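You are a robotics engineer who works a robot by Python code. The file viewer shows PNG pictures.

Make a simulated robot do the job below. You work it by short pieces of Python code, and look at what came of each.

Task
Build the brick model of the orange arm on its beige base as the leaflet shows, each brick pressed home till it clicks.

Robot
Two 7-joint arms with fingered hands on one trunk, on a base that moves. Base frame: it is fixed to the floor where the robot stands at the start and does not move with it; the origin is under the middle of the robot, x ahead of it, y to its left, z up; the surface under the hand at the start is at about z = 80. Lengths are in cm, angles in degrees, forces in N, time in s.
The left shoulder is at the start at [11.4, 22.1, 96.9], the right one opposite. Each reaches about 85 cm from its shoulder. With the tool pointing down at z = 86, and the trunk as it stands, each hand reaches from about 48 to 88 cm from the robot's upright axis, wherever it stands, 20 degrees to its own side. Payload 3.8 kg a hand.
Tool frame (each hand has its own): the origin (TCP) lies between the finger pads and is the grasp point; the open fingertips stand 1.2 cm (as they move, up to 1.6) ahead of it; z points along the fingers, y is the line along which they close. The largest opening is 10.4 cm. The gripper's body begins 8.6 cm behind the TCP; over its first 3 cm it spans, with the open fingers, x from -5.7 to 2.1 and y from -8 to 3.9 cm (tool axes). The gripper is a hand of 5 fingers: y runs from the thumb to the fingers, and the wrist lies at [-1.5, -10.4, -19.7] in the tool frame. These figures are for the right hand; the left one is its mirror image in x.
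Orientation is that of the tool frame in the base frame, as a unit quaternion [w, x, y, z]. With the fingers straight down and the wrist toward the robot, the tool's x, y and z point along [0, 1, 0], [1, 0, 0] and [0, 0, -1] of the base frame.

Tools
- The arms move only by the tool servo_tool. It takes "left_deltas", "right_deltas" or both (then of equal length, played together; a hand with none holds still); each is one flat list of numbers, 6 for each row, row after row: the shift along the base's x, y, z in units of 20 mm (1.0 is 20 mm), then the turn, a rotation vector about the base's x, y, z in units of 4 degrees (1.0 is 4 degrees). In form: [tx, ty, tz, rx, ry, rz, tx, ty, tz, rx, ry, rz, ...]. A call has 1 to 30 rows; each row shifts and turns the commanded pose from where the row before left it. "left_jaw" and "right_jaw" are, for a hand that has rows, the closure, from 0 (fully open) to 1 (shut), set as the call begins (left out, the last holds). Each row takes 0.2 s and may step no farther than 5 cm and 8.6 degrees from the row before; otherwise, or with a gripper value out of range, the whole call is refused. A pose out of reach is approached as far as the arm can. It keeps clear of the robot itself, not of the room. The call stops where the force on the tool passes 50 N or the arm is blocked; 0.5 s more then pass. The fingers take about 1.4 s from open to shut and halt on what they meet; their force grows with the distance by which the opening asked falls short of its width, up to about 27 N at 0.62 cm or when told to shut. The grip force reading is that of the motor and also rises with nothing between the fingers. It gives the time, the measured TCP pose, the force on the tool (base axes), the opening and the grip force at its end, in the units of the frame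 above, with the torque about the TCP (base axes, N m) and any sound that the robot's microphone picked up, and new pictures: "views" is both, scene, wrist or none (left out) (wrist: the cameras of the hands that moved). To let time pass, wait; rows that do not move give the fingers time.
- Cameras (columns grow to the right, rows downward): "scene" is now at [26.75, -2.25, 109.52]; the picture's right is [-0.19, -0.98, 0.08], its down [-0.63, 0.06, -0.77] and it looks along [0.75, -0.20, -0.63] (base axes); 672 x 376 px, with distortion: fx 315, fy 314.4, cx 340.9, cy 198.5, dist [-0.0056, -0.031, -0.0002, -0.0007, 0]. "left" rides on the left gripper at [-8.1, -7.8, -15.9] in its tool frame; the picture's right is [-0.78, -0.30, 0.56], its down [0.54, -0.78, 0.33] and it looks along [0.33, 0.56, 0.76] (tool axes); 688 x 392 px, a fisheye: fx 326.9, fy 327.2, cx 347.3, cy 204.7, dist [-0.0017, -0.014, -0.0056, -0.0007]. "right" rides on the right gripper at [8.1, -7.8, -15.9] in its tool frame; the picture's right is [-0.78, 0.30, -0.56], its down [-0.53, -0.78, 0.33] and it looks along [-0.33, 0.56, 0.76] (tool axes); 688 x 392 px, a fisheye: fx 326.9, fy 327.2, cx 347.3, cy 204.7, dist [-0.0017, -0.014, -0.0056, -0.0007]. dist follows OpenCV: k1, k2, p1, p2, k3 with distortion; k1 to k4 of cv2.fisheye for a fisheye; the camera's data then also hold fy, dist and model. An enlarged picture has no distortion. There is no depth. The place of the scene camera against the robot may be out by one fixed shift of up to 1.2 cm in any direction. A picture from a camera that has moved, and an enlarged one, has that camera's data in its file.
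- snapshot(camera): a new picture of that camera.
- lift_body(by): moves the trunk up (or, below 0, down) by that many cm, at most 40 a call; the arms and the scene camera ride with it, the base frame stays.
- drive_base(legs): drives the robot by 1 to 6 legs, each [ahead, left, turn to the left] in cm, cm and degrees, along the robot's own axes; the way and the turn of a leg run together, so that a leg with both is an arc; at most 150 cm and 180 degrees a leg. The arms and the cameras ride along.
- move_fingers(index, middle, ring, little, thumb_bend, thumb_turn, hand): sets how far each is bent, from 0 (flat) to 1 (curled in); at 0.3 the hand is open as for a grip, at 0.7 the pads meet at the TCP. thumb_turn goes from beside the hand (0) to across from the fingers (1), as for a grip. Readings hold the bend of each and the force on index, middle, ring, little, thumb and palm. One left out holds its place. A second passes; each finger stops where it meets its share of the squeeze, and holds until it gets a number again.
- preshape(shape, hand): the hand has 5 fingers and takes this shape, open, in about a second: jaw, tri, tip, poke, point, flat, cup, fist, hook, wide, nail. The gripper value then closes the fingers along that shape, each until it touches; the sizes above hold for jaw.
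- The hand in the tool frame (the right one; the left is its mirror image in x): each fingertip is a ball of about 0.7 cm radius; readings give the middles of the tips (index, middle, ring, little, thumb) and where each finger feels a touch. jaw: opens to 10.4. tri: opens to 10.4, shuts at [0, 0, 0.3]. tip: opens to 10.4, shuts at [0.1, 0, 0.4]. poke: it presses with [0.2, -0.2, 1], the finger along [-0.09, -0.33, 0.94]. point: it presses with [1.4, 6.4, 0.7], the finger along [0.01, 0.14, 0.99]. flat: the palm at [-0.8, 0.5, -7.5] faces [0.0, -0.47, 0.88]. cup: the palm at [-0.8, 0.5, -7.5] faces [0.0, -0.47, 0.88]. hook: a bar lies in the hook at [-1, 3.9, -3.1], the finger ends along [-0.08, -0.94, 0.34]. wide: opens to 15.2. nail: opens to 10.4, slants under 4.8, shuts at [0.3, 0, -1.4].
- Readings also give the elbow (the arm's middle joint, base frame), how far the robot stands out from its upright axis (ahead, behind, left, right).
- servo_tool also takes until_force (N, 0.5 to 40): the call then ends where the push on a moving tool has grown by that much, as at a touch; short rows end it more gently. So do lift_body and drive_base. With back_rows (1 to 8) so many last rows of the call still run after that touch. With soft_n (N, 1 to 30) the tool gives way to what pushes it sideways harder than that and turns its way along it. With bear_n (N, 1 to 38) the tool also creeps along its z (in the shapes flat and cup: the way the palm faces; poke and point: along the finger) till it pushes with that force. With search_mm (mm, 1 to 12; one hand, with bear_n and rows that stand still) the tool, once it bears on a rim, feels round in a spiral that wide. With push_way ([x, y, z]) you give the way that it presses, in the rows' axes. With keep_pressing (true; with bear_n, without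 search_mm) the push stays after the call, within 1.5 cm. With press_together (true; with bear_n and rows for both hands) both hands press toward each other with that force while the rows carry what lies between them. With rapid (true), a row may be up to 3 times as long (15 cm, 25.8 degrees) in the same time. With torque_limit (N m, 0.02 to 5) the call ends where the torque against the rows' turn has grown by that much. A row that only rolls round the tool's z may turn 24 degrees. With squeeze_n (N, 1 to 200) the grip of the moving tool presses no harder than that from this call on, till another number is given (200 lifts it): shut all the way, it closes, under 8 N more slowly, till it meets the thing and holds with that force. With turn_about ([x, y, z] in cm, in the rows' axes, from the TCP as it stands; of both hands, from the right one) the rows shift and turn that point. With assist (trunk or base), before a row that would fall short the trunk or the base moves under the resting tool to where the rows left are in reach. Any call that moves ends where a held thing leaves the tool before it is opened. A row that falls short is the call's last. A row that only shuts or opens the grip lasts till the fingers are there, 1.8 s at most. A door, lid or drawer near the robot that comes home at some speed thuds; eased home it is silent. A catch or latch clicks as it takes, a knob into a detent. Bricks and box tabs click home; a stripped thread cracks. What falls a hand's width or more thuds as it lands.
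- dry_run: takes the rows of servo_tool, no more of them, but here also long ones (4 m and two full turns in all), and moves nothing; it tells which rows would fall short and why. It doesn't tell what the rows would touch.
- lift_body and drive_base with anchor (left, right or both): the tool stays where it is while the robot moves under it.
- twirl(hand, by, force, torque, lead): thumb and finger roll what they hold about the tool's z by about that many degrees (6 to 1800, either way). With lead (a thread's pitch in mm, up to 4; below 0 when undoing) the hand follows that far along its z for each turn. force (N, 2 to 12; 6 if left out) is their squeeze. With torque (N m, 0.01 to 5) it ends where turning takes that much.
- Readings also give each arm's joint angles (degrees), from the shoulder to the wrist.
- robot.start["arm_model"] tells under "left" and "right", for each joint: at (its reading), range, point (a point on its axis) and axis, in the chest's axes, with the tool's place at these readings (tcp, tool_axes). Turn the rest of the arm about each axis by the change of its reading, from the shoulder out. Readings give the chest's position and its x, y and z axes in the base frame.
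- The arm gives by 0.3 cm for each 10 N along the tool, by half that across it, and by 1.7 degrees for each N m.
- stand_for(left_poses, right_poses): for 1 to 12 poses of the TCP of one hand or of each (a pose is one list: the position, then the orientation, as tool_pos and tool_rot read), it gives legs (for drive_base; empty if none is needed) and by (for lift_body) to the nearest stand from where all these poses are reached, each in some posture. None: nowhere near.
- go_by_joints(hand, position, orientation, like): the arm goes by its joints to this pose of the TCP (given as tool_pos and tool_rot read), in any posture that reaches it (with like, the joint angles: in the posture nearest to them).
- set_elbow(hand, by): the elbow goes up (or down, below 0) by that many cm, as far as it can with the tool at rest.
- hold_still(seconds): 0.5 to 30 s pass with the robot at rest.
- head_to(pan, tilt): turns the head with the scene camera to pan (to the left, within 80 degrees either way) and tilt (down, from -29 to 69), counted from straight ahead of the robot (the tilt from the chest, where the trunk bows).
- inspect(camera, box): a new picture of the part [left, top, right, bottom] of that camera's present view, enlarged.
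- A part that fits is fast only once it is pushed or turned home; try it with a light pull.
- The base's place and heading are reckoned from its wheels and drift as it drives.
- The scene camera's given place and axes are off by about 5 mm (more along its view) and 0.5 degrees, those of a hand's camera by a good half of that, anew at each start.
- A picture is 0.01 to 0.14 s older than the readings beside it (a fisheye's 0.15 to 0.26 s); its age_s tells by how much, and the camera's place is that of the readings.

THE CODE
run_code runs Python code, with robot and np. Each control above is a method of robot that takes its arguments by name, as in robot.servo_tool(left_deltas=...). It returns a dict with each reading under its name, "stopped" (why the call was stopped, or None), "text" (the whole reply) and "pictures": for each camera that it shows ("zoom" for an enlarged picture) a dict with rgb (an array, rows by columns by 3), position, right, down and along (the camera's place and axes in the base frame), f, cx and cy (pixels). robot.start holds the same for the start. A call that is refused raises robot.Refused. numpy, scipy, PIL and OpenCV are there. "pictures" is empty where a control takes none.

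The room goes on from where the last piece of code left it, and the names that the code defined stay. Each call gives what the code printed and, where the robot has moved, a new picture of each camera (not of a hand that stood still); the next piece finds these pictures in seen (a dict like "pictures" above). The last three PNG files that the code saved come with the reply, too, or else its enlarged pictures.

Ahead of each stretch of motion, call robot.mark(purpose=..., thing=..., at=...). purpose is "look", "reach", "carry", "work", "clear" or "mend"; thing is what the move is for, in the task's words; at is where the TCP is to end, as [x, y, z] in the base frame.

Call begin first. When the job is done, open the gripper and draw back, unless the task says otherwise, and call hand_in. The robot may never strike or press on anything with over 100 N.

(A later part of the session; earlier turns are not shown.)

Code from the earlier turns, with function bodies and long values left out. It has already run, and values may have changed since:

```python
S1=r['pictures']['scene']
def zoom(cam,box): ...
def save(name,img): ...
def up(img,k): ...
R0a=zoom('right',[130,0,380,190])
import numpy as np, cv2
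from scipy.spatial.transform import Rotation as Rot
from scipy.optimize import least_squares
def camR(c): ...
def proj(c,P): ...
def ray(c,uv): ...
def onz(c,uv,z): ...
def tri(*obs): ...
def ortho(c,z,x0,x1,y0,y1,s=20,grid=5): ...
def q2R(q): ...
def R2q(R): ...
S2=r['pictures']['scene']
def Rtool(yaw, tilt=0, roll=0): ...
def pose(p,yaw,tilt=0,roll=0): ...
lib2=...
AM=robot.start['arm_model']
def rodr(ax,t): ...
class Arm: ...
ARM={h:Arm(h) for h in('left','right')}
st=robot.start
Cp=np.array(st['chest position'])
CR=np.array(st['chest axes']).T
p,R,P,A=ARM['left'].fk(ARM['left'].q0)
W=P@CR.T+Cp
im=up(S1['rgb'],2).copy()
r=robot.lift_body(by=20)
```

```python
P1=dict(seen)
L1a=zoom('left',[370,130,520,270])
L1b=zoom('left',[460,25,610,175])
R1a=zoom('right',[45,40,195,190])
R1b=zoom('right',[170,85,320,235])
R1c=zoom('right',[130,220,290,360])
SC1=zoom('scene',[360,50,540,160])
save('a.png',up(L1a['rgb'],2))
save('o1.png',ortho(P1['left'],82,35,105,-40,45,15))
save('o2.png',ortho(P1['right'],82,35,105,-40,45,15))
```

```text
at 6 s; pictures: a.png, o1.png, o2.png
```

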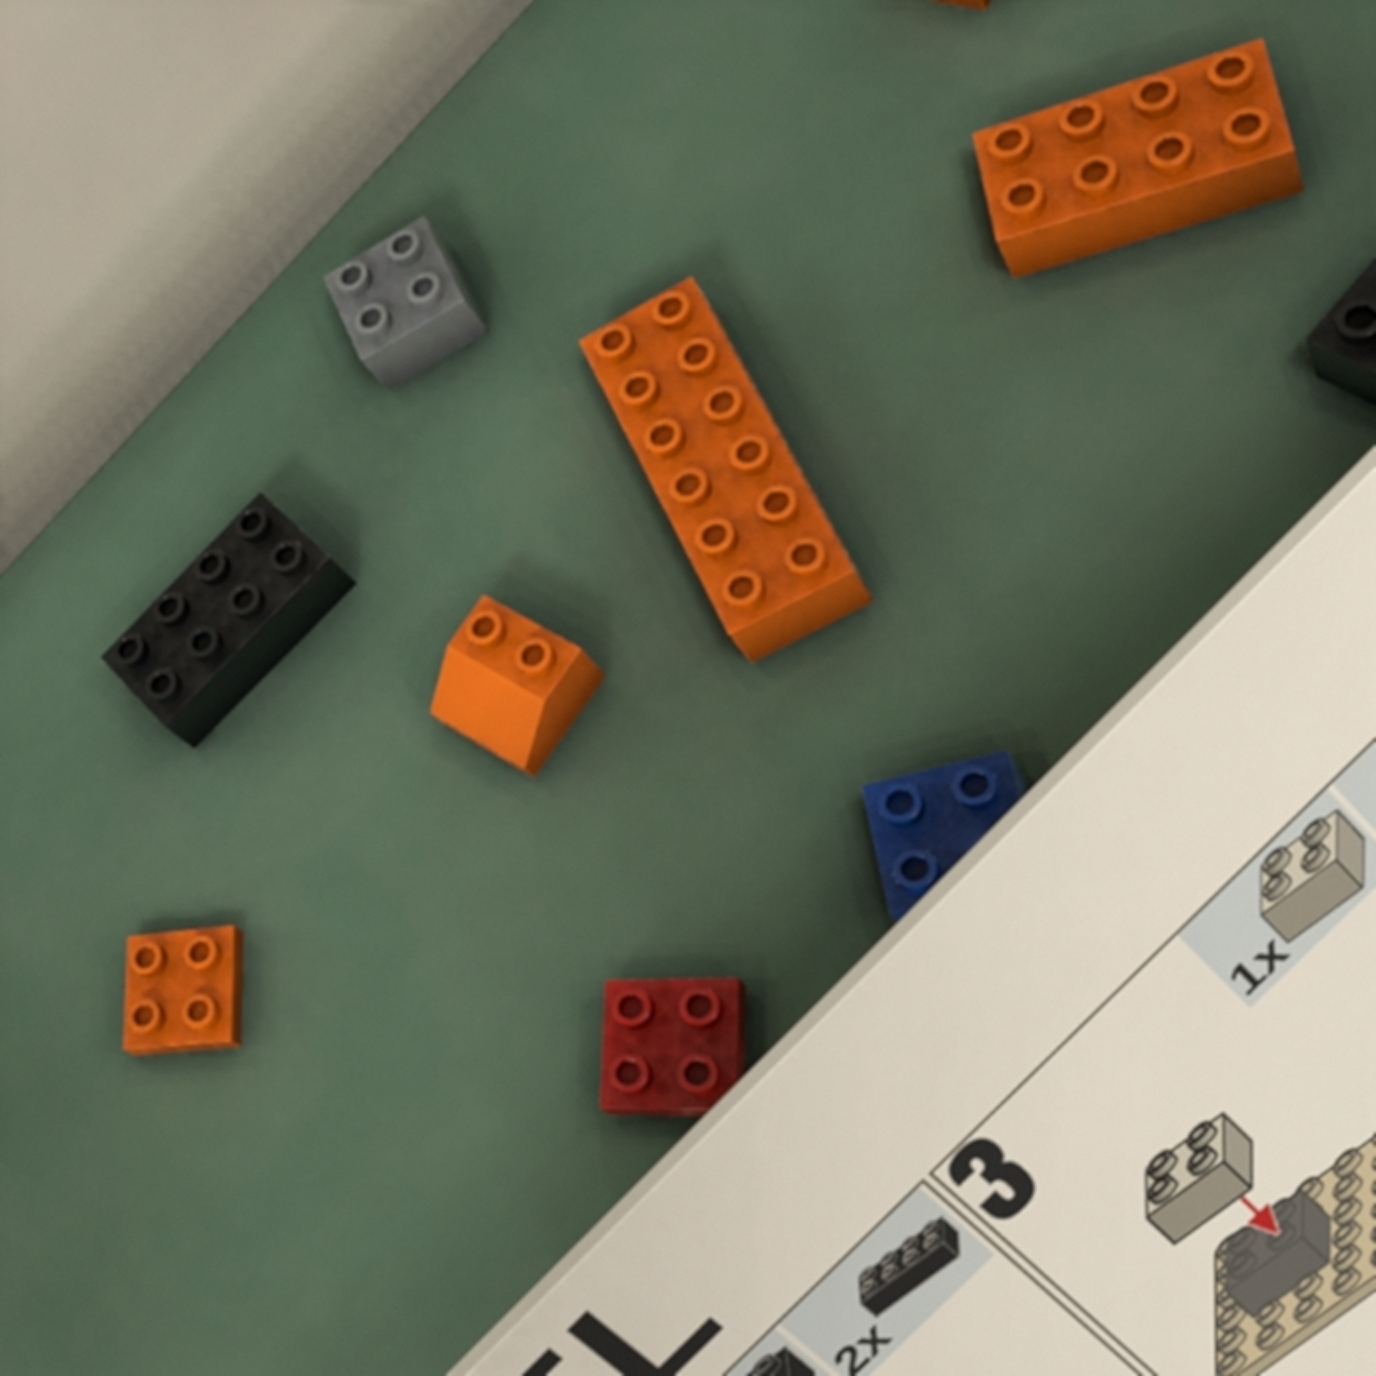

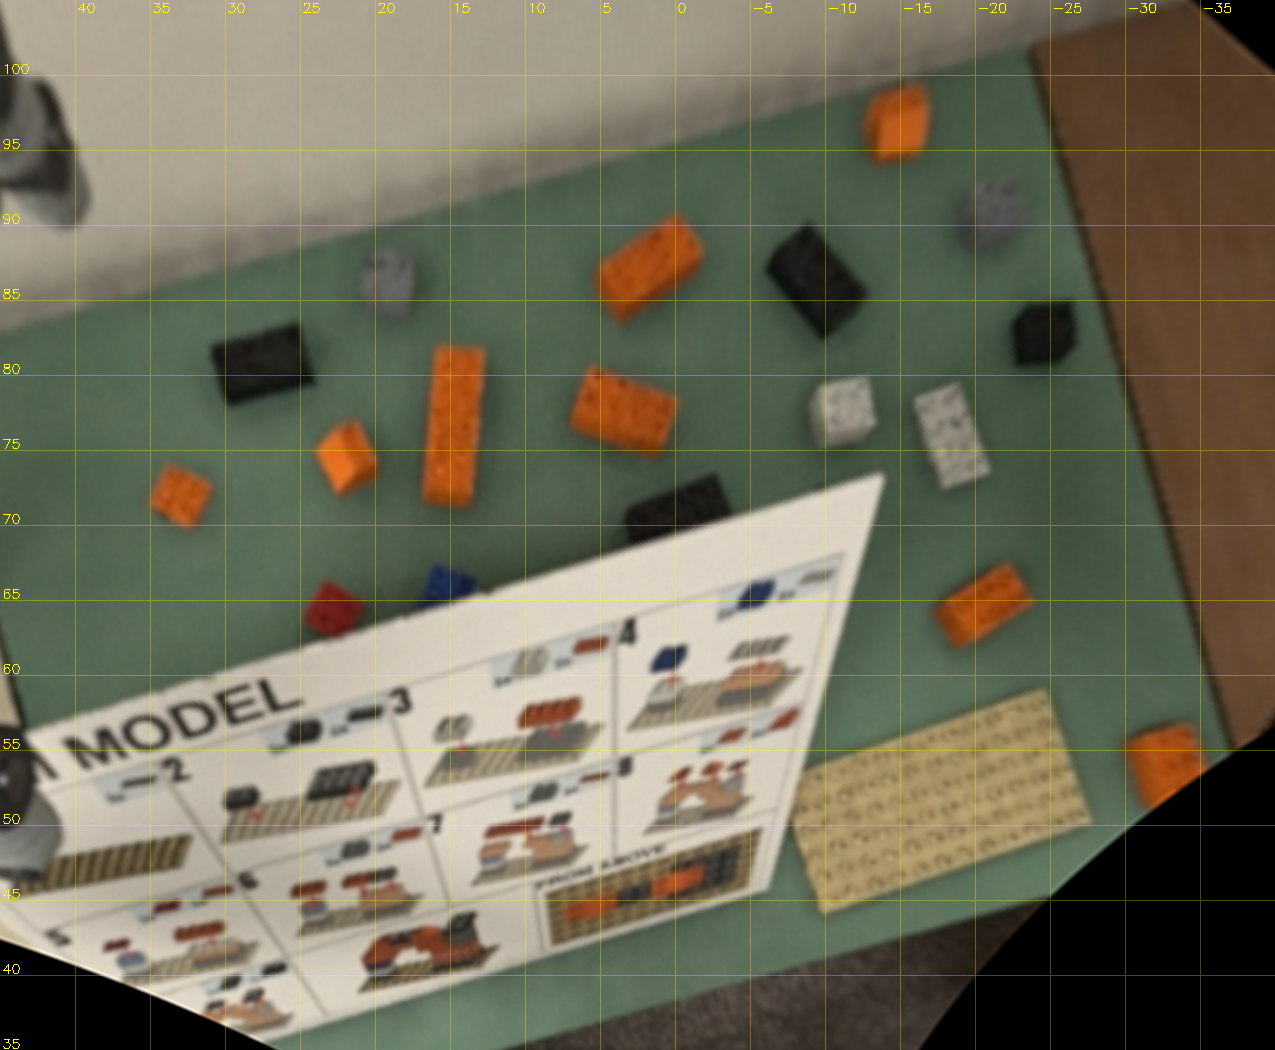

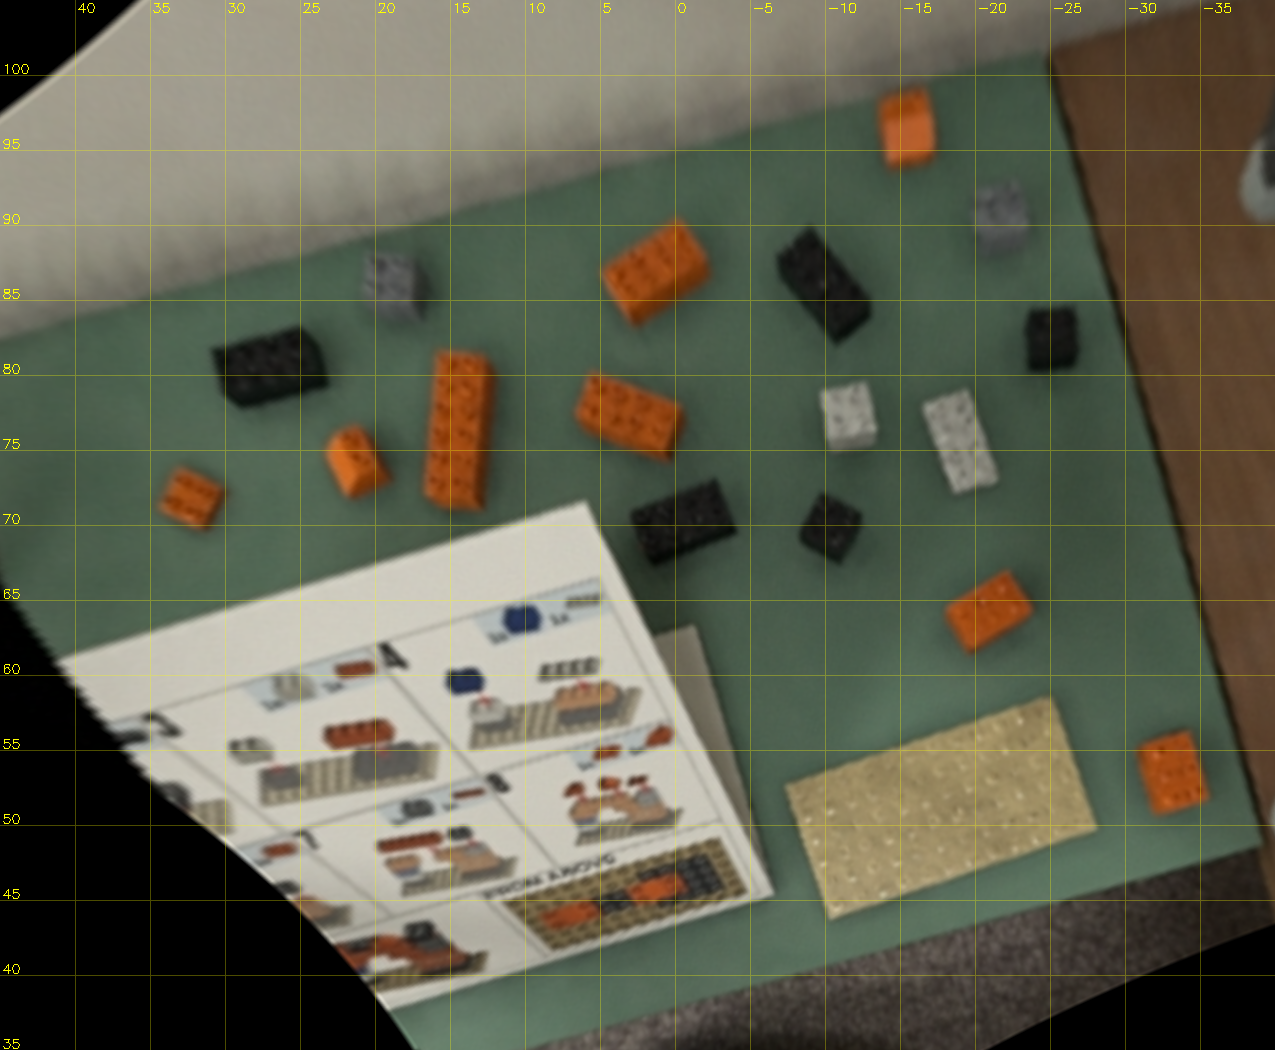

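```python
lib3=r'''
DIM=dict(p=1.6,gap=0.02,H=1.92,h=0.64,hb=0.64,sr=0.47,si=0.31,sh=0.46,lip=0.64)
KIND={'2x2':(2,2,'H'),'2x3':(3,2,'H'),'2x4':(4,2,'H'),'2x6':(6,2,'H'),'p2x2':(2,2,'h'),'p2x4':(4,2,'h'),'slope':(2,2,'H'),'base':(12,6,'hb')}
def geom(kind,D=None):
    D=D or DIM; n,m,hk=KIND[kind]; p=D['p']; H=D[hk]; L=(n*p-D['gap'])/2; W=(m*p-D['gap'])/2
    st=np.array([[(i-(n-1)/2)*p,(j-(m-1)/2)*p] for i in range(n) for j in range(m)])
    pl=[[1,0,0,L],[-1,0,0,L],[0,1,0,W],[0,-1,0,W],[0,0,1,H],[0,0,-1,0]]
    if kind=='slope':   # studs on +x side
        st=st[st[:,0]>0]; lip=D['lip']
        prof=[(L,0),(L,H),(0,H),(-L,lip),(-L,0)]
        nn=np.array([-(H-lip),0,L]); nn=nn/np.linalg.norm(nn); pl.append(list(nn)+[nn[2]*H])
    else: prof=[(L,0),(L,H),(-L,H),(-L,0)]
    segs=[]
    for i,(x,z) in enumerate(prof):
        x2,z2=prof[(i+1)%len(prof)]
        segs.append(((x,-W,z),(x,W,z)))
        for y in(-W,W): segs.append(((x,y,z),(x2,y,z2)))
    return dict(L=L,W=W,H=H,st=st,pl=np.array(pl,float),segs=segs)
def edges(kind,D=None,nc=20):
    D=D or DIM; g=geom(kind,D); g0=geom(kind); P=[];T=[];G=[]
    for (a,b),(a0,b0) in zip(g['segs'],g0['segs']):
        a=np.array(a,float);b=np.array(b,float); l=np.linalg.norm(np.subtract(b0,a0)); n=max(2,int(l/0.13))
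        t=np.linspace(0.12/l,1-0.12/l,n)[:,None]; P.append(a+(b-a)*t); T.append(np.tile((b-a)/np.linalg.norm(b-a),(n,1)))
        G+=[1 if (a[2]==0 and b[2]==0) else 0]*n
    th=np.arange(nc)*2*np.pi/nc; c=np.c_[np.cos(th),np.sin(th),0*th]; t=np.c_[-np.sin(th),np.cos(th),0*th]
    for s in g['st']:
        for k,(r,z) in enumerate(((D['sr'],D['sh']),(D['si'],D['sh']))):
            P.append(c*r+[s[0],s[1],g['H']+z]); T.append(t); G+=[2+k]*nc
    return np.vstack(P),np.vstack(T),np.array(G)
def mkT(p,yaw=0,R=None):
    T=np.eye(4); T[:3,:3]=Rot.from_euler('z',yaw,degrees=True).as_matrix() if R is None else R; T[:3,3]=p; return T
def app(T,P): return np.asarray(P,float)@T[:3,:3].T+T[:3,3]
def inv(T): return np.linalg.inv(T)
def yawof(T): return float(np.degrees(np.arctan2(T[1,0],T[0,0])))
def desc(T):
    e=Rot.from_matrix(T[:3,:3]).as_euler('ZYX',degrees=True)
    return 'p=[%.3f %.3f %.3f] yaw=%.2f pitch=%.2f roll=%.2f'%(*T[:3,3],*e)
def occluded(C,P,objs,caps=()):
    occ=np.zeros(len(P),bool); e=0.015
    for kind,T in objs:
        g=geom(kind); Ti=inv(T); c=app(Ti,C); d=app(Ti,P)-c
        den=d@g['pl'][:,:3].T; num=g['pl'][:,3]-e-g['pl'][:,:3]@c
        with np.errstate(all='ignore'): t=num/den
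        t0=np.where(den<0,t,-1e9).max(1); t1=np.where(den>0,t,1e9).min(1)
        occ|=(t0<t1)&(t0<1)&(t1>0)
        with np.errstate(all='ignore'):
            ta=(g['H']+DIM['sh']-e-c[2])/d[:,2]; tb=(g['H']-c[2])/d[:,2]
        lo=np.minimum(ta,tb); hi=np.minimum(np.maximum(ta,tb),1); ok=(lo<hi)&(hi>0)
        if ok.any():
            dd=d[ok,:2]; s=g['st']-c[:2]
            tt=np.clip((dd@s.T)/(dd**2).sum(1)[:,None],lo[ok,None],hi[ok,None])
            dist=np.linalg.norm(dd[:,None]*tt[...,None]-s[None],axis=2)
            occ[np.where(ok)[0][(dist<DIM['sr']-e).any(1)]]=True
    for p,r in caps:
        d=P-C; t=np.clip((d@(p-C))/(d**2).sum(1),0,1); occ|=np.linalg.norm(C+d*t[:,None]-p,axis=1)<r
    return occ
from scipy.ndimage import map_coordinates, gaussian_filter
def prep(c,sig):
    key='_g%.1f'%sig
    if key not in c:
        im=np.sqrt(c['rgb'].astype(np.float32)+6)*16
        c[key]=cv2.GaussianBlur(im,(0,0),sig)
    return c[key]
def measure(c,P,T,rng,sig=1.0):
    u=proj(c,P); u2=proj(c,P+T*0.01); t=u2-u; ln=np.linalg.norm(t,axis=1); t/=ln[:,None]+1e-12; n=np.c_[-t[:,1],t[:,0]]
    im=prep(c,sig); h,w=im.shape[:2]; st=0.5
    s=np.arange(-rng-st,rng+st+1e-6,st)
    ok=(u[:,0]>rng+2)&(u[:,0]<w-rng-3)&(u[:,1]>rng+2)&(u[:,1]<h-rng-3)
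    pr=0
    for k in(-1.5,0,1.5):
        g=(u[:,None]+k*t[:,None]+s[None,:,None]*n[:,None]).astype(np.float32)
        pr=pr+cv2.remap(im,g[...,0],g[...,1],cv2.INTER_CUBIC,borderMode=cv2.BORDER_REPLICATE)/3
    gr=np.linalg.norm(pr[:,2:]-pr[:,:-2],axis=2)/np.sqrt(3); ss=s[1:-1]
    pk=np.zeros_like(gr,bool); pk[:,1:-1]=(gr[:,1:-1]>=gr[:,2:])&(gr[:,1:-1]>gr[:,:-2])
    sc=np.where(pk,gr*np.exp(-0.5*(ss/(0.7*rng))**2),0); i=np.clip(sc.argmax(1),1,len(ss)-2); r=np.arange(len(u))
    a,b,d=gr[r,i-1],gr[r,i],gr[r,i+1]; off=ss[i]+st*np.clip(0.5*(a-d)/(a-2*b+d-1e-9),-1,1)
    ok&=(sc.max(1)>0)&(b>0.8)
    return u+off[:,None]*n,n,np.where(ok,np.minimum(b/4,1.0),0)
def dT(x,T,mode):
    T=T.copy()
    if mode=='xyyaw': x=[x[0],x[1],0,0,0,x[2]]
    elif mode=='xyzyaw': x=[x[0],x[1],x[2],0,0,x[3]]
    elif mode=='xyz': x=[x[0],x[1],x[2],0,0,0]
    T[:3,:3]=Rot.from_rotvec(np.radians(x[3:6])).as_matrix()@T[:3,:3]; T[:3,3]+=x[:3]; return T
NM={'xyyaw':3,'xyzyaw':4,'xyz':3,'6':6}
def gather(cams,parts,T,others=(),caps=(),D=None):
    out=[]; objs=[(k,T@Tp) for k,Tp in parts]+list(others)
    E=[edges(k,D) for k,_ in parts]
    P=np.vstack([app(Tp,e[0]) for e,(k,Tp) in zip(E,parts)]); Tn=np.vstack([e[1]@Tp[:3,:3].T for e,(k,Tp) in zip(E,parts)]); G=np.concatenate([e[2] for e in E])
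    for c in cams:
        W=app(T,P); u=proj(c,W); h,w=c['rgb'].shape[:2]
        idx=np.where((u[:,0]>0)&(u[:,0]<w)&(u[:,1]>0)&(u[:,1]<h))[0]
        if len(idx): idx=idx[~occluded(c['position'],W[idx],objs,c.get('caps',caps))]
        out.append(idx)
    return P,Tn,G,out
def pxcm(c,p):
    d=p-c['position']; d/=np.linalg.norm(d); a=np.cross(d,[0,0,1.]); a/=np.linalg.norm(a)
    return np.linalg.norm(proj(c,p+a*0.1)-proj(c,p))/0.1
def fit(cams,parts,T,mode='xyyaw',rngs=(0.2,0.12,0.07,0.05,0.04),others=(),caps=(),verbose=False):
    if isinstance(parts,str): parts=[(parts,np.eye(4))]
    if isinstance(cams,dict): cams=[cams]
    for rg in rngs:
        P,Tn,G,vis=gather(cams,parts,T,others,caps); M=[]
        for c,idx in zip(cams,vis):
            if len(idx)<5: continue
            k=pxcm(c,T[:3,3]); r=max(1.5,rg*k)
            q,n,w=measure(c,app(T,P[idx]),Tn[idx]@T[:3,:3].T,r,1.0)
            w=w*np.where(G[idx]==1,0.5,1); M.append((c,P[idx],q,n,np.sqrt(w),r))
        def res(x):
            TT=dT(x,T,mode)
            return np.concatenate([((proj(c,app(TT,p))-q)*n).sum(1)*w/(r/4+0.2) for c,p,q,n,w,r in M])
        s=least_squares(res,np.zeros(NM[mode]),loss='cauchy',f_scale=1.0,diff_step=None,x_scale=1.0)
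        T=dT(s.x,T,mode)
    ww=np.concatenate([m[4] for m in M]); rr=np.concatenate([((proj(c,app(T,p))-q)*n).sum(1) for c,p,q,n,w,r in M])
    inl=(np.abs(rr)<1.0)&(ww>0)
    try: sd=np.sqrt(np.diag(np.linalg.inv(s.jac.T@s.jac)))
    except Exception: sd=None
    info=dict(n=len(rr),inl=round(float(inl.mean()),2),rms=round(float(np.sqrt((rr[inl]**2).mean())),2),sd=sd)
    if verbose: print(desc(T),info)
    return T,info
def score(c,P,Tn,sig):
    im=prep(c,sig); key='_d%.1f'%sig
    if key not in c: c[key]=(cv2.Sobel(im,cv2.CV_32F,1,0)/8,cv2.Sobel(im,cv2.CV_32F,0,1)/8)
    gx,gy=c[key]; u=proj(c,P); t=proj(c,P+Tn*0.01)-u; t/=np.linalg.norm(t,axis=-1,keepdims=True)+1e-12
    u=u.astype(np.float32)
    a=cv2.remap(gx,u[...,0],u[...,1],cv2.INTER_LINEAR); b=cv2.remap(gy,u[...,0],u[...,1],cv2.INTER_LINEAR)
    gn=np.linalg.norm(-a*t[...,1:2]+b*t[...,0:1],axis=-1); gt=np.linalg.norm(a*t[...,0:1]+b*t[...,1:2],axis=-1)
    return ((gn-gt)/(gn+gt+4)).mean(-1)
def coarse(c,parts,T,span=0.8,step=0.08,yaws=(0,),others=(),caps=()):
    if isinstance(parts,str): parts=[(parts,np.eye(4))]
    P,Tn,G,vis=gather([c],parts,T,others,caps); idx=vis[0]; idx=idx[::max(1,len(idx)//350)]; P=P[idx];Tn=Tn[idx]
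    g=np.arange(-span,span+1e-6,step); O=np.array([[a,b,0] for a in g for b in g]); best=(-9,)
    sig=round(max(1.0,0.5*step*pxcm(c,T[:3,3])),1)
    for y in yaws:
        T2=dT([0,0,y],T,'xyyaw'); s=score(c,app(T2,P)[None]+O[:,None],(Tn@T2[:3,:3].T)[None],sig); i=s.argmax()
        if s[i]>best[0]: best=(s[i],dT([O[i,0],O[i,1],0],T2,'xyyaw'))
    return best[1],float(best[0])
def overlay(c,items,k=2,caps=(),crop=None,col=(0,255,255)):
    im=cv2.resize(c['rgb'],None,fx=k,fy=k,interpolation=cv2.INTER_CUBIC)
    P,Tn,G,vis=gather([c],items,np.eye(4),(),caps)
    for u in proj(c,P[vis[0]]):
        cv2.circle(im,(int(round(((u[0]+0.5)*k-0.5)*8)),int(round(((u[1]+0.5)*k-0.5)*8))),6,col,-1,cv2.LINE_AA,3)
    return im
'''
open('lib3.py','w').write(lib3); exec(lib3)
B0={ # name: kind,x,y,yaw
'k22A':('2x2',69.9,-10.3,-28),'k24A':('2x4',70.3,-0.4,-68),'k24B':('2x4',86.1,-9.8,35),'w22':('2x2',77.6,-11.3,6),
'o24A':('2x4',77.5,3.3,72),'o24B':('2x4',87.1,1.6,-56),'wp':('p2x4',75.9,-18.8,17),'k22B':('2x2',82.7,-25,0),
'g22A':('2x2',91,-21.6,10),'slA':('slope',96.4,-15.3,5),'o23A':('2x3',64.3,-20.8,-60),'o23B':('2x3',53.7,-33.2,15),
'g22B':('2x2',86.2,19.1,-5),'k24C':('2x4',80.9,27.4,-74),'o26':('2x6',76.8,14.7,-5),'slB':('slope',74.6,21.7,-58),
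'op':('p2x2',71.9,32.6,-25),'b22':('2x2',65.3,15.2,-18),'rp':('p2x2',64.3,22.7,-28)}
ZT=80.0
for c,names in ((L1a,['g22B','k24C','o26','slB','op','b22','rp','o24A']),(R0a,['k22A','k24A','k24B','w22','o24A','o24B','wp','k22B','g22A','slA'])):
    items=[]
    for n in names:
        k,x,y,yw=B0[n]; T,s=coarse(c,k,mkT([x,y,ZT],yw),span=1.0,step=0.1,yaws=range(-12,13,3))
        T,info=fit(c,k,T,'xyzyaw'); print(n,round(s,2),desc(T),info); items.append((k,T))
    save('f%d.png'%len(names),overlay(c,items))
```

```text
g22B 0.56 p=[86.653 19.211 79.904] yaw=-4.86 pitch=0.00 roll=0.00 {'n': 344, 'inl': 0.8, 'rms': 0.48, 'sd': array([0.09, 0.01, 0.12, 0.18])}
k24C 0.51 p=[81.674 27.850 79.159] yaw=-75.22 pitch=0.00 roll=0.00 {'n': 582, 'inl': 0.85, 'rms': 0.49, 'sd': array([0.04, 0.01, 0.06, 0.1 ])}
o26 0.61 p=[77.057 14.759 79.726] yaw=-4.97 pitch=0.00 roll=0.00 {'n': 814, 'inl': 0.9, 'rms': 0.48, 'sd': array([0.03, 0.  , 0.05, 0.04])}
slB 0.64 p=[75.008 22.000 79.677] yaw=-64.12 pitch=0.00 roll=0.00 {'n': 276, 'inl': 0.91, 'rms': 0.44, 'sd': array([0.07, 0.02, 0.13, 0.18])}
op 0.61 p=[72.782 33.533 79.521] yaw=-26.20 pitch=0.00 roll=0.00 {'n': 316, 'inl': 0.83, 'rms': 0.47, 'sd': array([0.08, 0.05, 0.16, 0.21])}
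b22 0.28 p=[65.506 15.116 79.527] yaw=-18.54 pitch=0.00 roll=0.00 {'n': 346, 'inl': 0.57, 'rms': 0.44, 'sd': array([0.05, 0.  , 0.13, 0.19])}
rp 0.47 p=[64.936 23.026 79.280] yaw=-30.21 pitch=0.00 roll=0.00 {'n': 316, 'inl': 0.83, 'rms': 0.42, 'sd': array([0.04, 0.02, 0.12, 0.19])}
o24A 0.58 p=[77.936 3.215 79.905] yaw=69.70 pitch=0.00 roll=0.00 {'n': 553, 'inl': 0.88, 'rms': 0.49, 'sd': array([0.03, 0.01, 0.05, 0.09])}
k22A 0.49 p=[70.589 -10.414 79.481] yaw=-28.55 pitch=0.00 roll=0.00 {'n': 346, 'inl': 0.86, 'rms': 0.43, 'sd': array([0.05, 0.01, 0.08, 0.22])}
k24A 0.52 p=[70.780 -0.359 79.778] yaw=-69.19 pitch=0.00 roll=0.00 {'n': 546, 'inl': 0.89, 'rms': 0.51, 'sd': array([0.03, 0.01, 0.04, 0.11])}
k24B 0.45 p=[87.333 -9.951 79.433] yaw=39.69 pitch=0.00 roll=0.00 {'n': 572, 'inl': 0.72, 'rms': 0.49, 'sd': array([0.08, 0.01, 0.07, 0.15])}
w22 0.52 p=[77.602 -11.659 80.188] yaw=10.17 pitch=0.00 roll=0.00 {'n': 338, 'inl': 0.84, 'rms': 0.5, 'sd': array([0.09, 0.01, 0.11, 0.24])}
o24A 0.55 p=[77.782 3.130 80.000] yaw=69.33 pitch=0.00 roll=0.00 {'n': 577, 'inl': 0.9, 'rms': 0.53, 'sd': array([0.05, 0.03, 0.06, 0.13])}
o24B 0.53 p=[87.657 1.423 79.968] yaw=-56.20 pitch=0.00 roll=0.00 {'n': 557, 'inl': 0.81, 'rms': 0.49, 'sd': array([0.06, 0.02, 0.06, 0.15])}
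wp 0.54 p=[76.189 -19.289 80.265] yaw=19.51 pitch=0.00 roll=0.00 {'n': 547, 'inl': 0.8, 'rms': 0.52, 'sd': array([0.06, 0.01, 0.07, 0.14])}
k22B 0.48 p=[83.867 -25.742 79.270] yaw=5.34 pitch=0.00 roll=0.00 {'n': 336, 'inl': 0.8, 'rms': 0.45, 'sd': array([0.11, 0.04, 0.11, 0.3 ])}
g22A 0.32 p=[90.405 -21.792 80.695] yaw=11.38 pitch=0.00 roll=0.00 {'n': 334, 'inl': 0.75, 'rms': 0.54, 'sd': array([0.19, 0.04, 0.16, 0.44])}
slA 0.51 p=[97.808 -15.685 79.765] yaw=12.88 pitch=0.00 roll=0.00 {'n': 263, 'inl': 0.82, 'rms': 0.42, 'sd': array([0.19, 0.01, 0.14, 0.41])}
at 6 s; pictures: f8.png, f10.png
```

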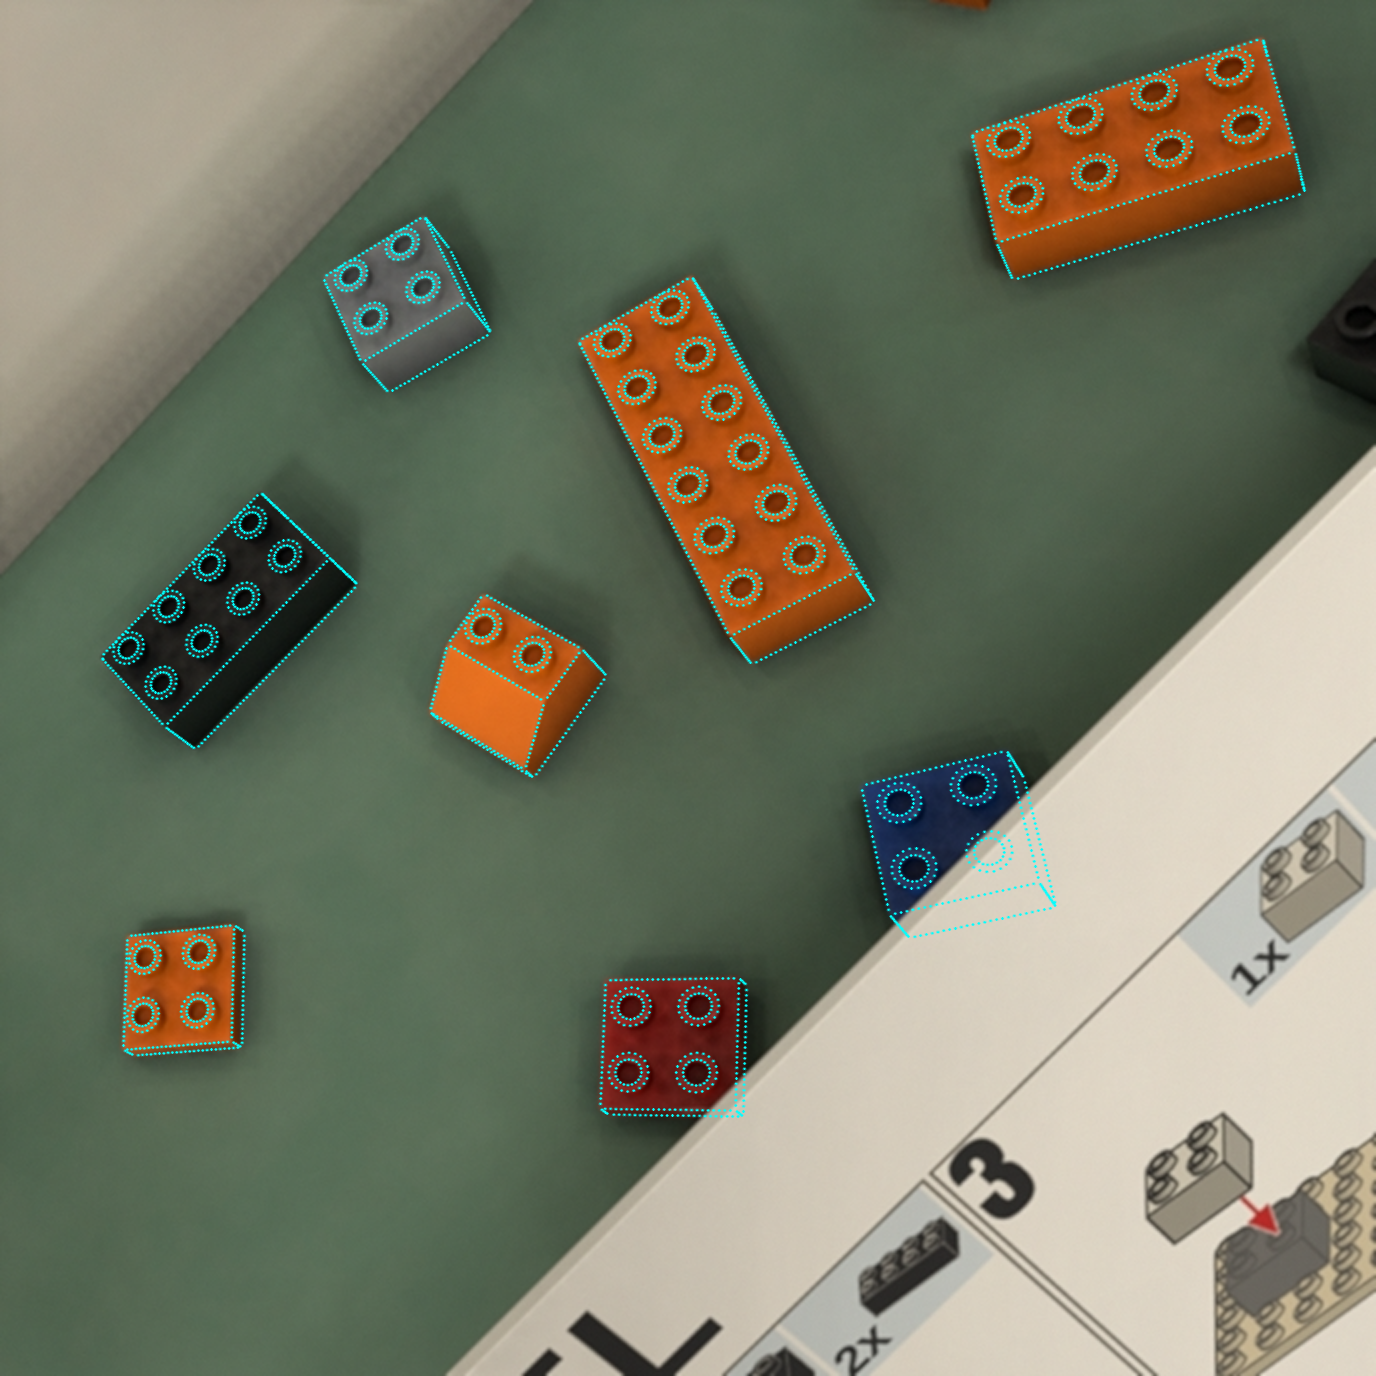

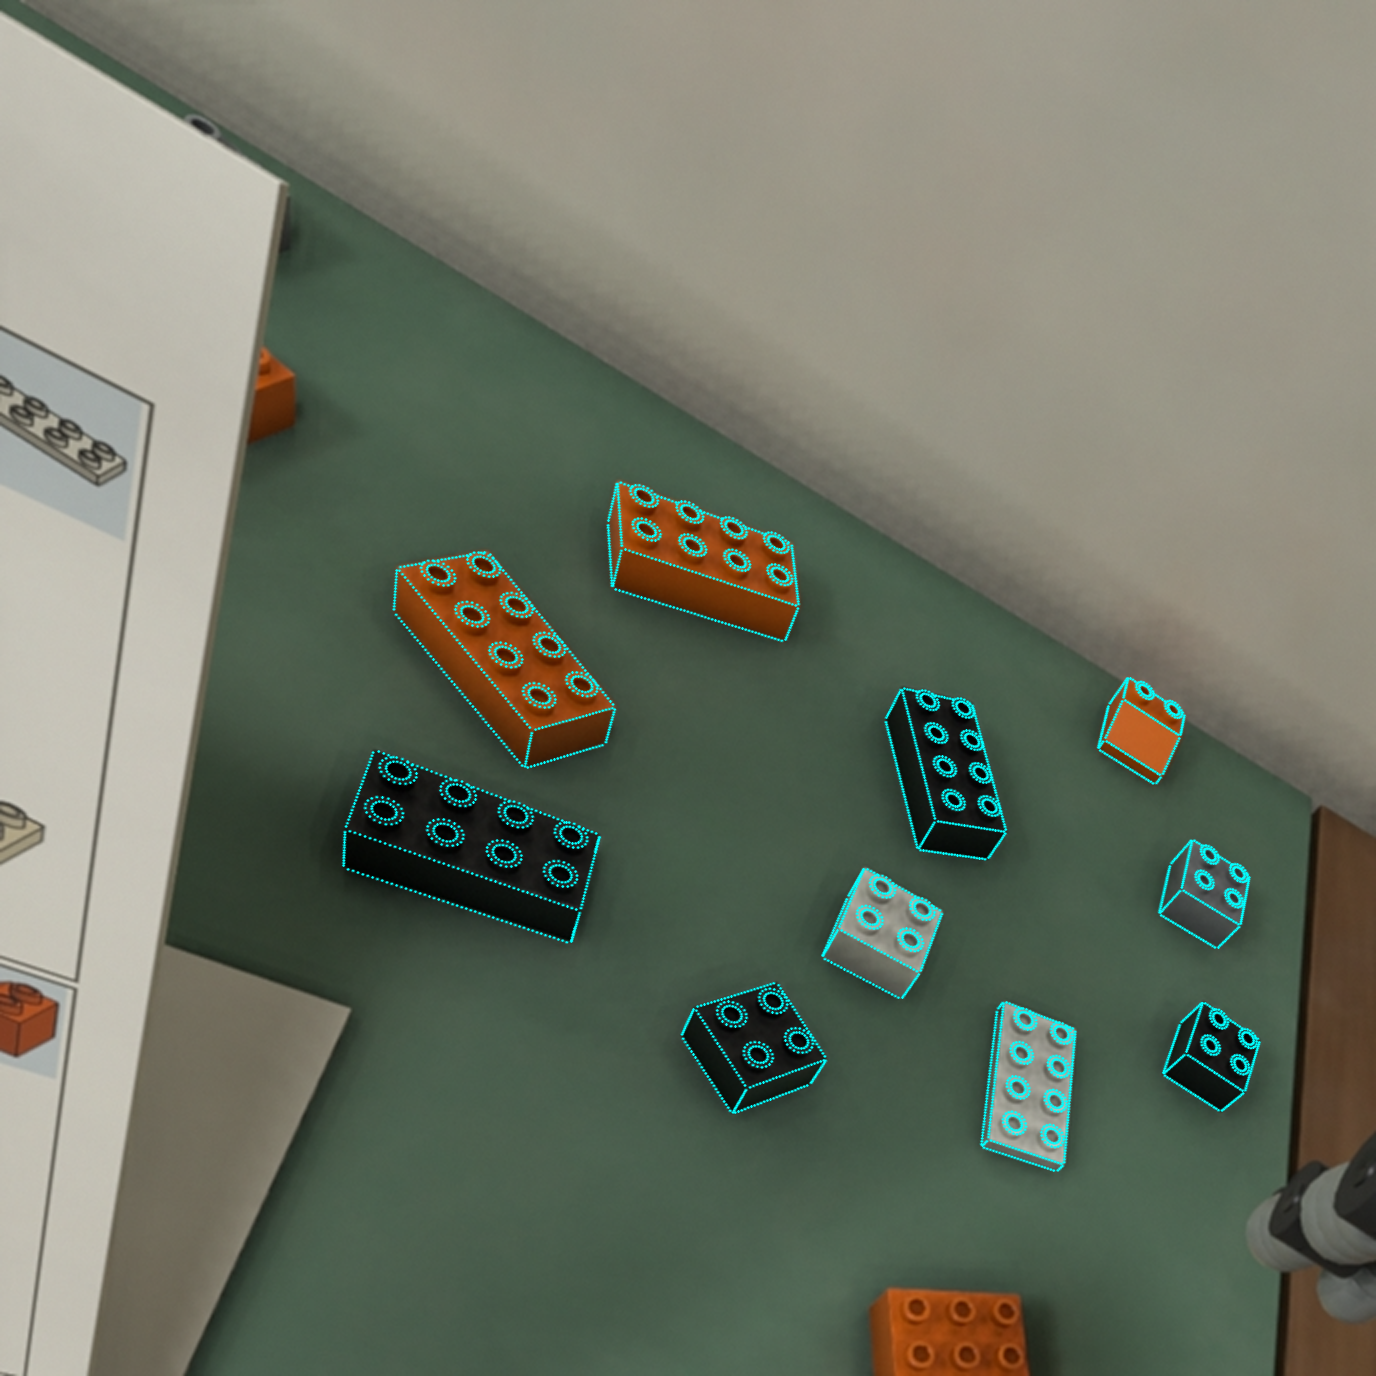

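```python
def fitdims(obs,keys,z0=None,iters=3):
    # obs: list of [cam,kind,T]; each has own xyzyaw
    for it in range(iters):
        M=[]
        for o in obs:
            c,k,T=o; T,_=fit(c,k,T,'xyzyaw',rngs=(0.08,0.05)); o[2]=T
            P,Tn,G,vis=gather([c],[(k,np.eye(4))],T); idx=vis[0]
            q,n,w=measure(c,app(T,P[idx]),Tn[idx]@T[:3,:3].T,max(2,0.08*pxcm(c,T[:3,3])))
            M.append((idx,q,n,np.sqrt(w)))
        def res(x):
            D=dict(DIM); 
            for i,kk in enumerate(keys): D[kk]=DIM[kk]+x[i]
            E={k:edges(k,D)[0] for k in set(o[1] for o in obs)}; out=[]
            for j,((c,k,T),(idx,q,n,w)) in enumerate(zip(obs,M)):
                TT=dT(x[len(keys)+4*j:len(keys)+4*j+4],T,'xyzyaw')
                out.append(((proj(c,app(TT,E[k][idx]))-q)*n).sum(1)*w)
            return np.concatenate(out)
        s=least_squares(res,np.zeros(len(keys)+4*len(obs)),loss='cauchy',f_scale=0.7,max_nfev=15)
        for i,kk in enumerate(keys): DIM[kk]+=s.x[i]
        print({k:round(DIM[k],3) for k in keys})
DIM.update(sh=0.36)
obs=[]
for c,names in ((L1a,['o26','slB','op','o24A']),(R0a,['k24A','w22','o24A','wp','slA'])):
    for n in names:
        k,x,y,yw=B0[n]; T,s=coarse(c,k,mkT([x,y,ZT],yw),span=1.0,step=0.1,yaws=range(-12,13,3)); T,_=fit(c,k,T,'xyzyaw'); obs.append([c,k,T])
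fitdims(obs,['gap','H','h','sr','si','sh','lip'])
for o in obs: print(o[1],desc(o[2]))
its=[]
for c in (R1c,SC1):
    T,s=coarse(c,'base',mkT([51.4,-18,80],-70.5),span=0.8,step=0.1,yaws=(-2,-1,0,1,2)); T,info=fit(c,'base',T,'xyzyaw'); print('base',s,desc(T),info); its.append(T)
save('a.png',overlay(R1c,[('base',its[0])]))
save('b.png',overlay(SC1,[('base',its[1])]))
```

```text
{'gap': np.float64(0.005), 'H': np.float64(1.823), 'h': np.float64(0.522), 'sr': np.float64(0.467), 'si': np.float64(0.268), 'sh': np.float64(0.431), 'lip': np.float64(0.593)}
{'gap': np.float64(0.007), 'H': np.float64(1.818), 'h': np.float64(0.521), 'sr': np.float64(0.468), 'si': np.float64(0.267), 'sh': np.float64(0.435), 'lip': np.float64(0.587)}
{'gap': np.float64(0.007), 'H': np.float64(1.817), 'h': np.float64(0.52), 'sr': np.float64(0.468), 'si': np.float64(0.267), 'sh': np.float64(0.435), 'lip': np.float64(0.588)}
2x6 p=[77.058 14.757 79.841] yaw=-4.98 pitch=0.00 roll=0.00
slope p=[74.993 21.998 79.783] yaw=-63.98 pitch=0.00 roll=0.00
p2x2 p=[72.662 33.467 79.860] yaw=-26.06 pitch=0.00 roll=0.00
2x4 p=[77.960 3.207 79.968] yaw=69.77 pitch=0.00 roll=0.00
2x4 p=[70.711 -0.390 79.985] yaw=-69.23 pitch=0.00 roll=0.00
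2x2 p=[77.459 -11.660 80.443] yaw=10.15 pitch=0.00 roll=0.00
2x4 p=[77.623 3.057 80.283] yaw=69.40 pitch=0.00 roll=0.00
p2x4 p=[76.145 -19.283 80.442] yaw=19.49 pitch=0.00 roll=0.00
slope p=[97.416 -15.668 80.117] yaw=12.69 pitch=0.00 roll=0.00
base 0.6610344139778658 p=[51.320 -17.907 80.126] yaw=-71.38 pitch=0.00 roll=0.00 {'n': 3477, 'inl': 1.0, 'rms': 0.42, 'sd': array([0.  , 0.  , 0.01, 0.01])}
base 0.15477991799359433 p=[51.890 -17.762 79.347] yaw=-71.28 pitch=0.00 roll=0.00 {'n': 3552, 'inl': 0.53, 'rms': 0.56, 'sd': array([0.02, 0.01, 0.02, 0.02])}
at 6 s; pictures: a.png, b.png
```

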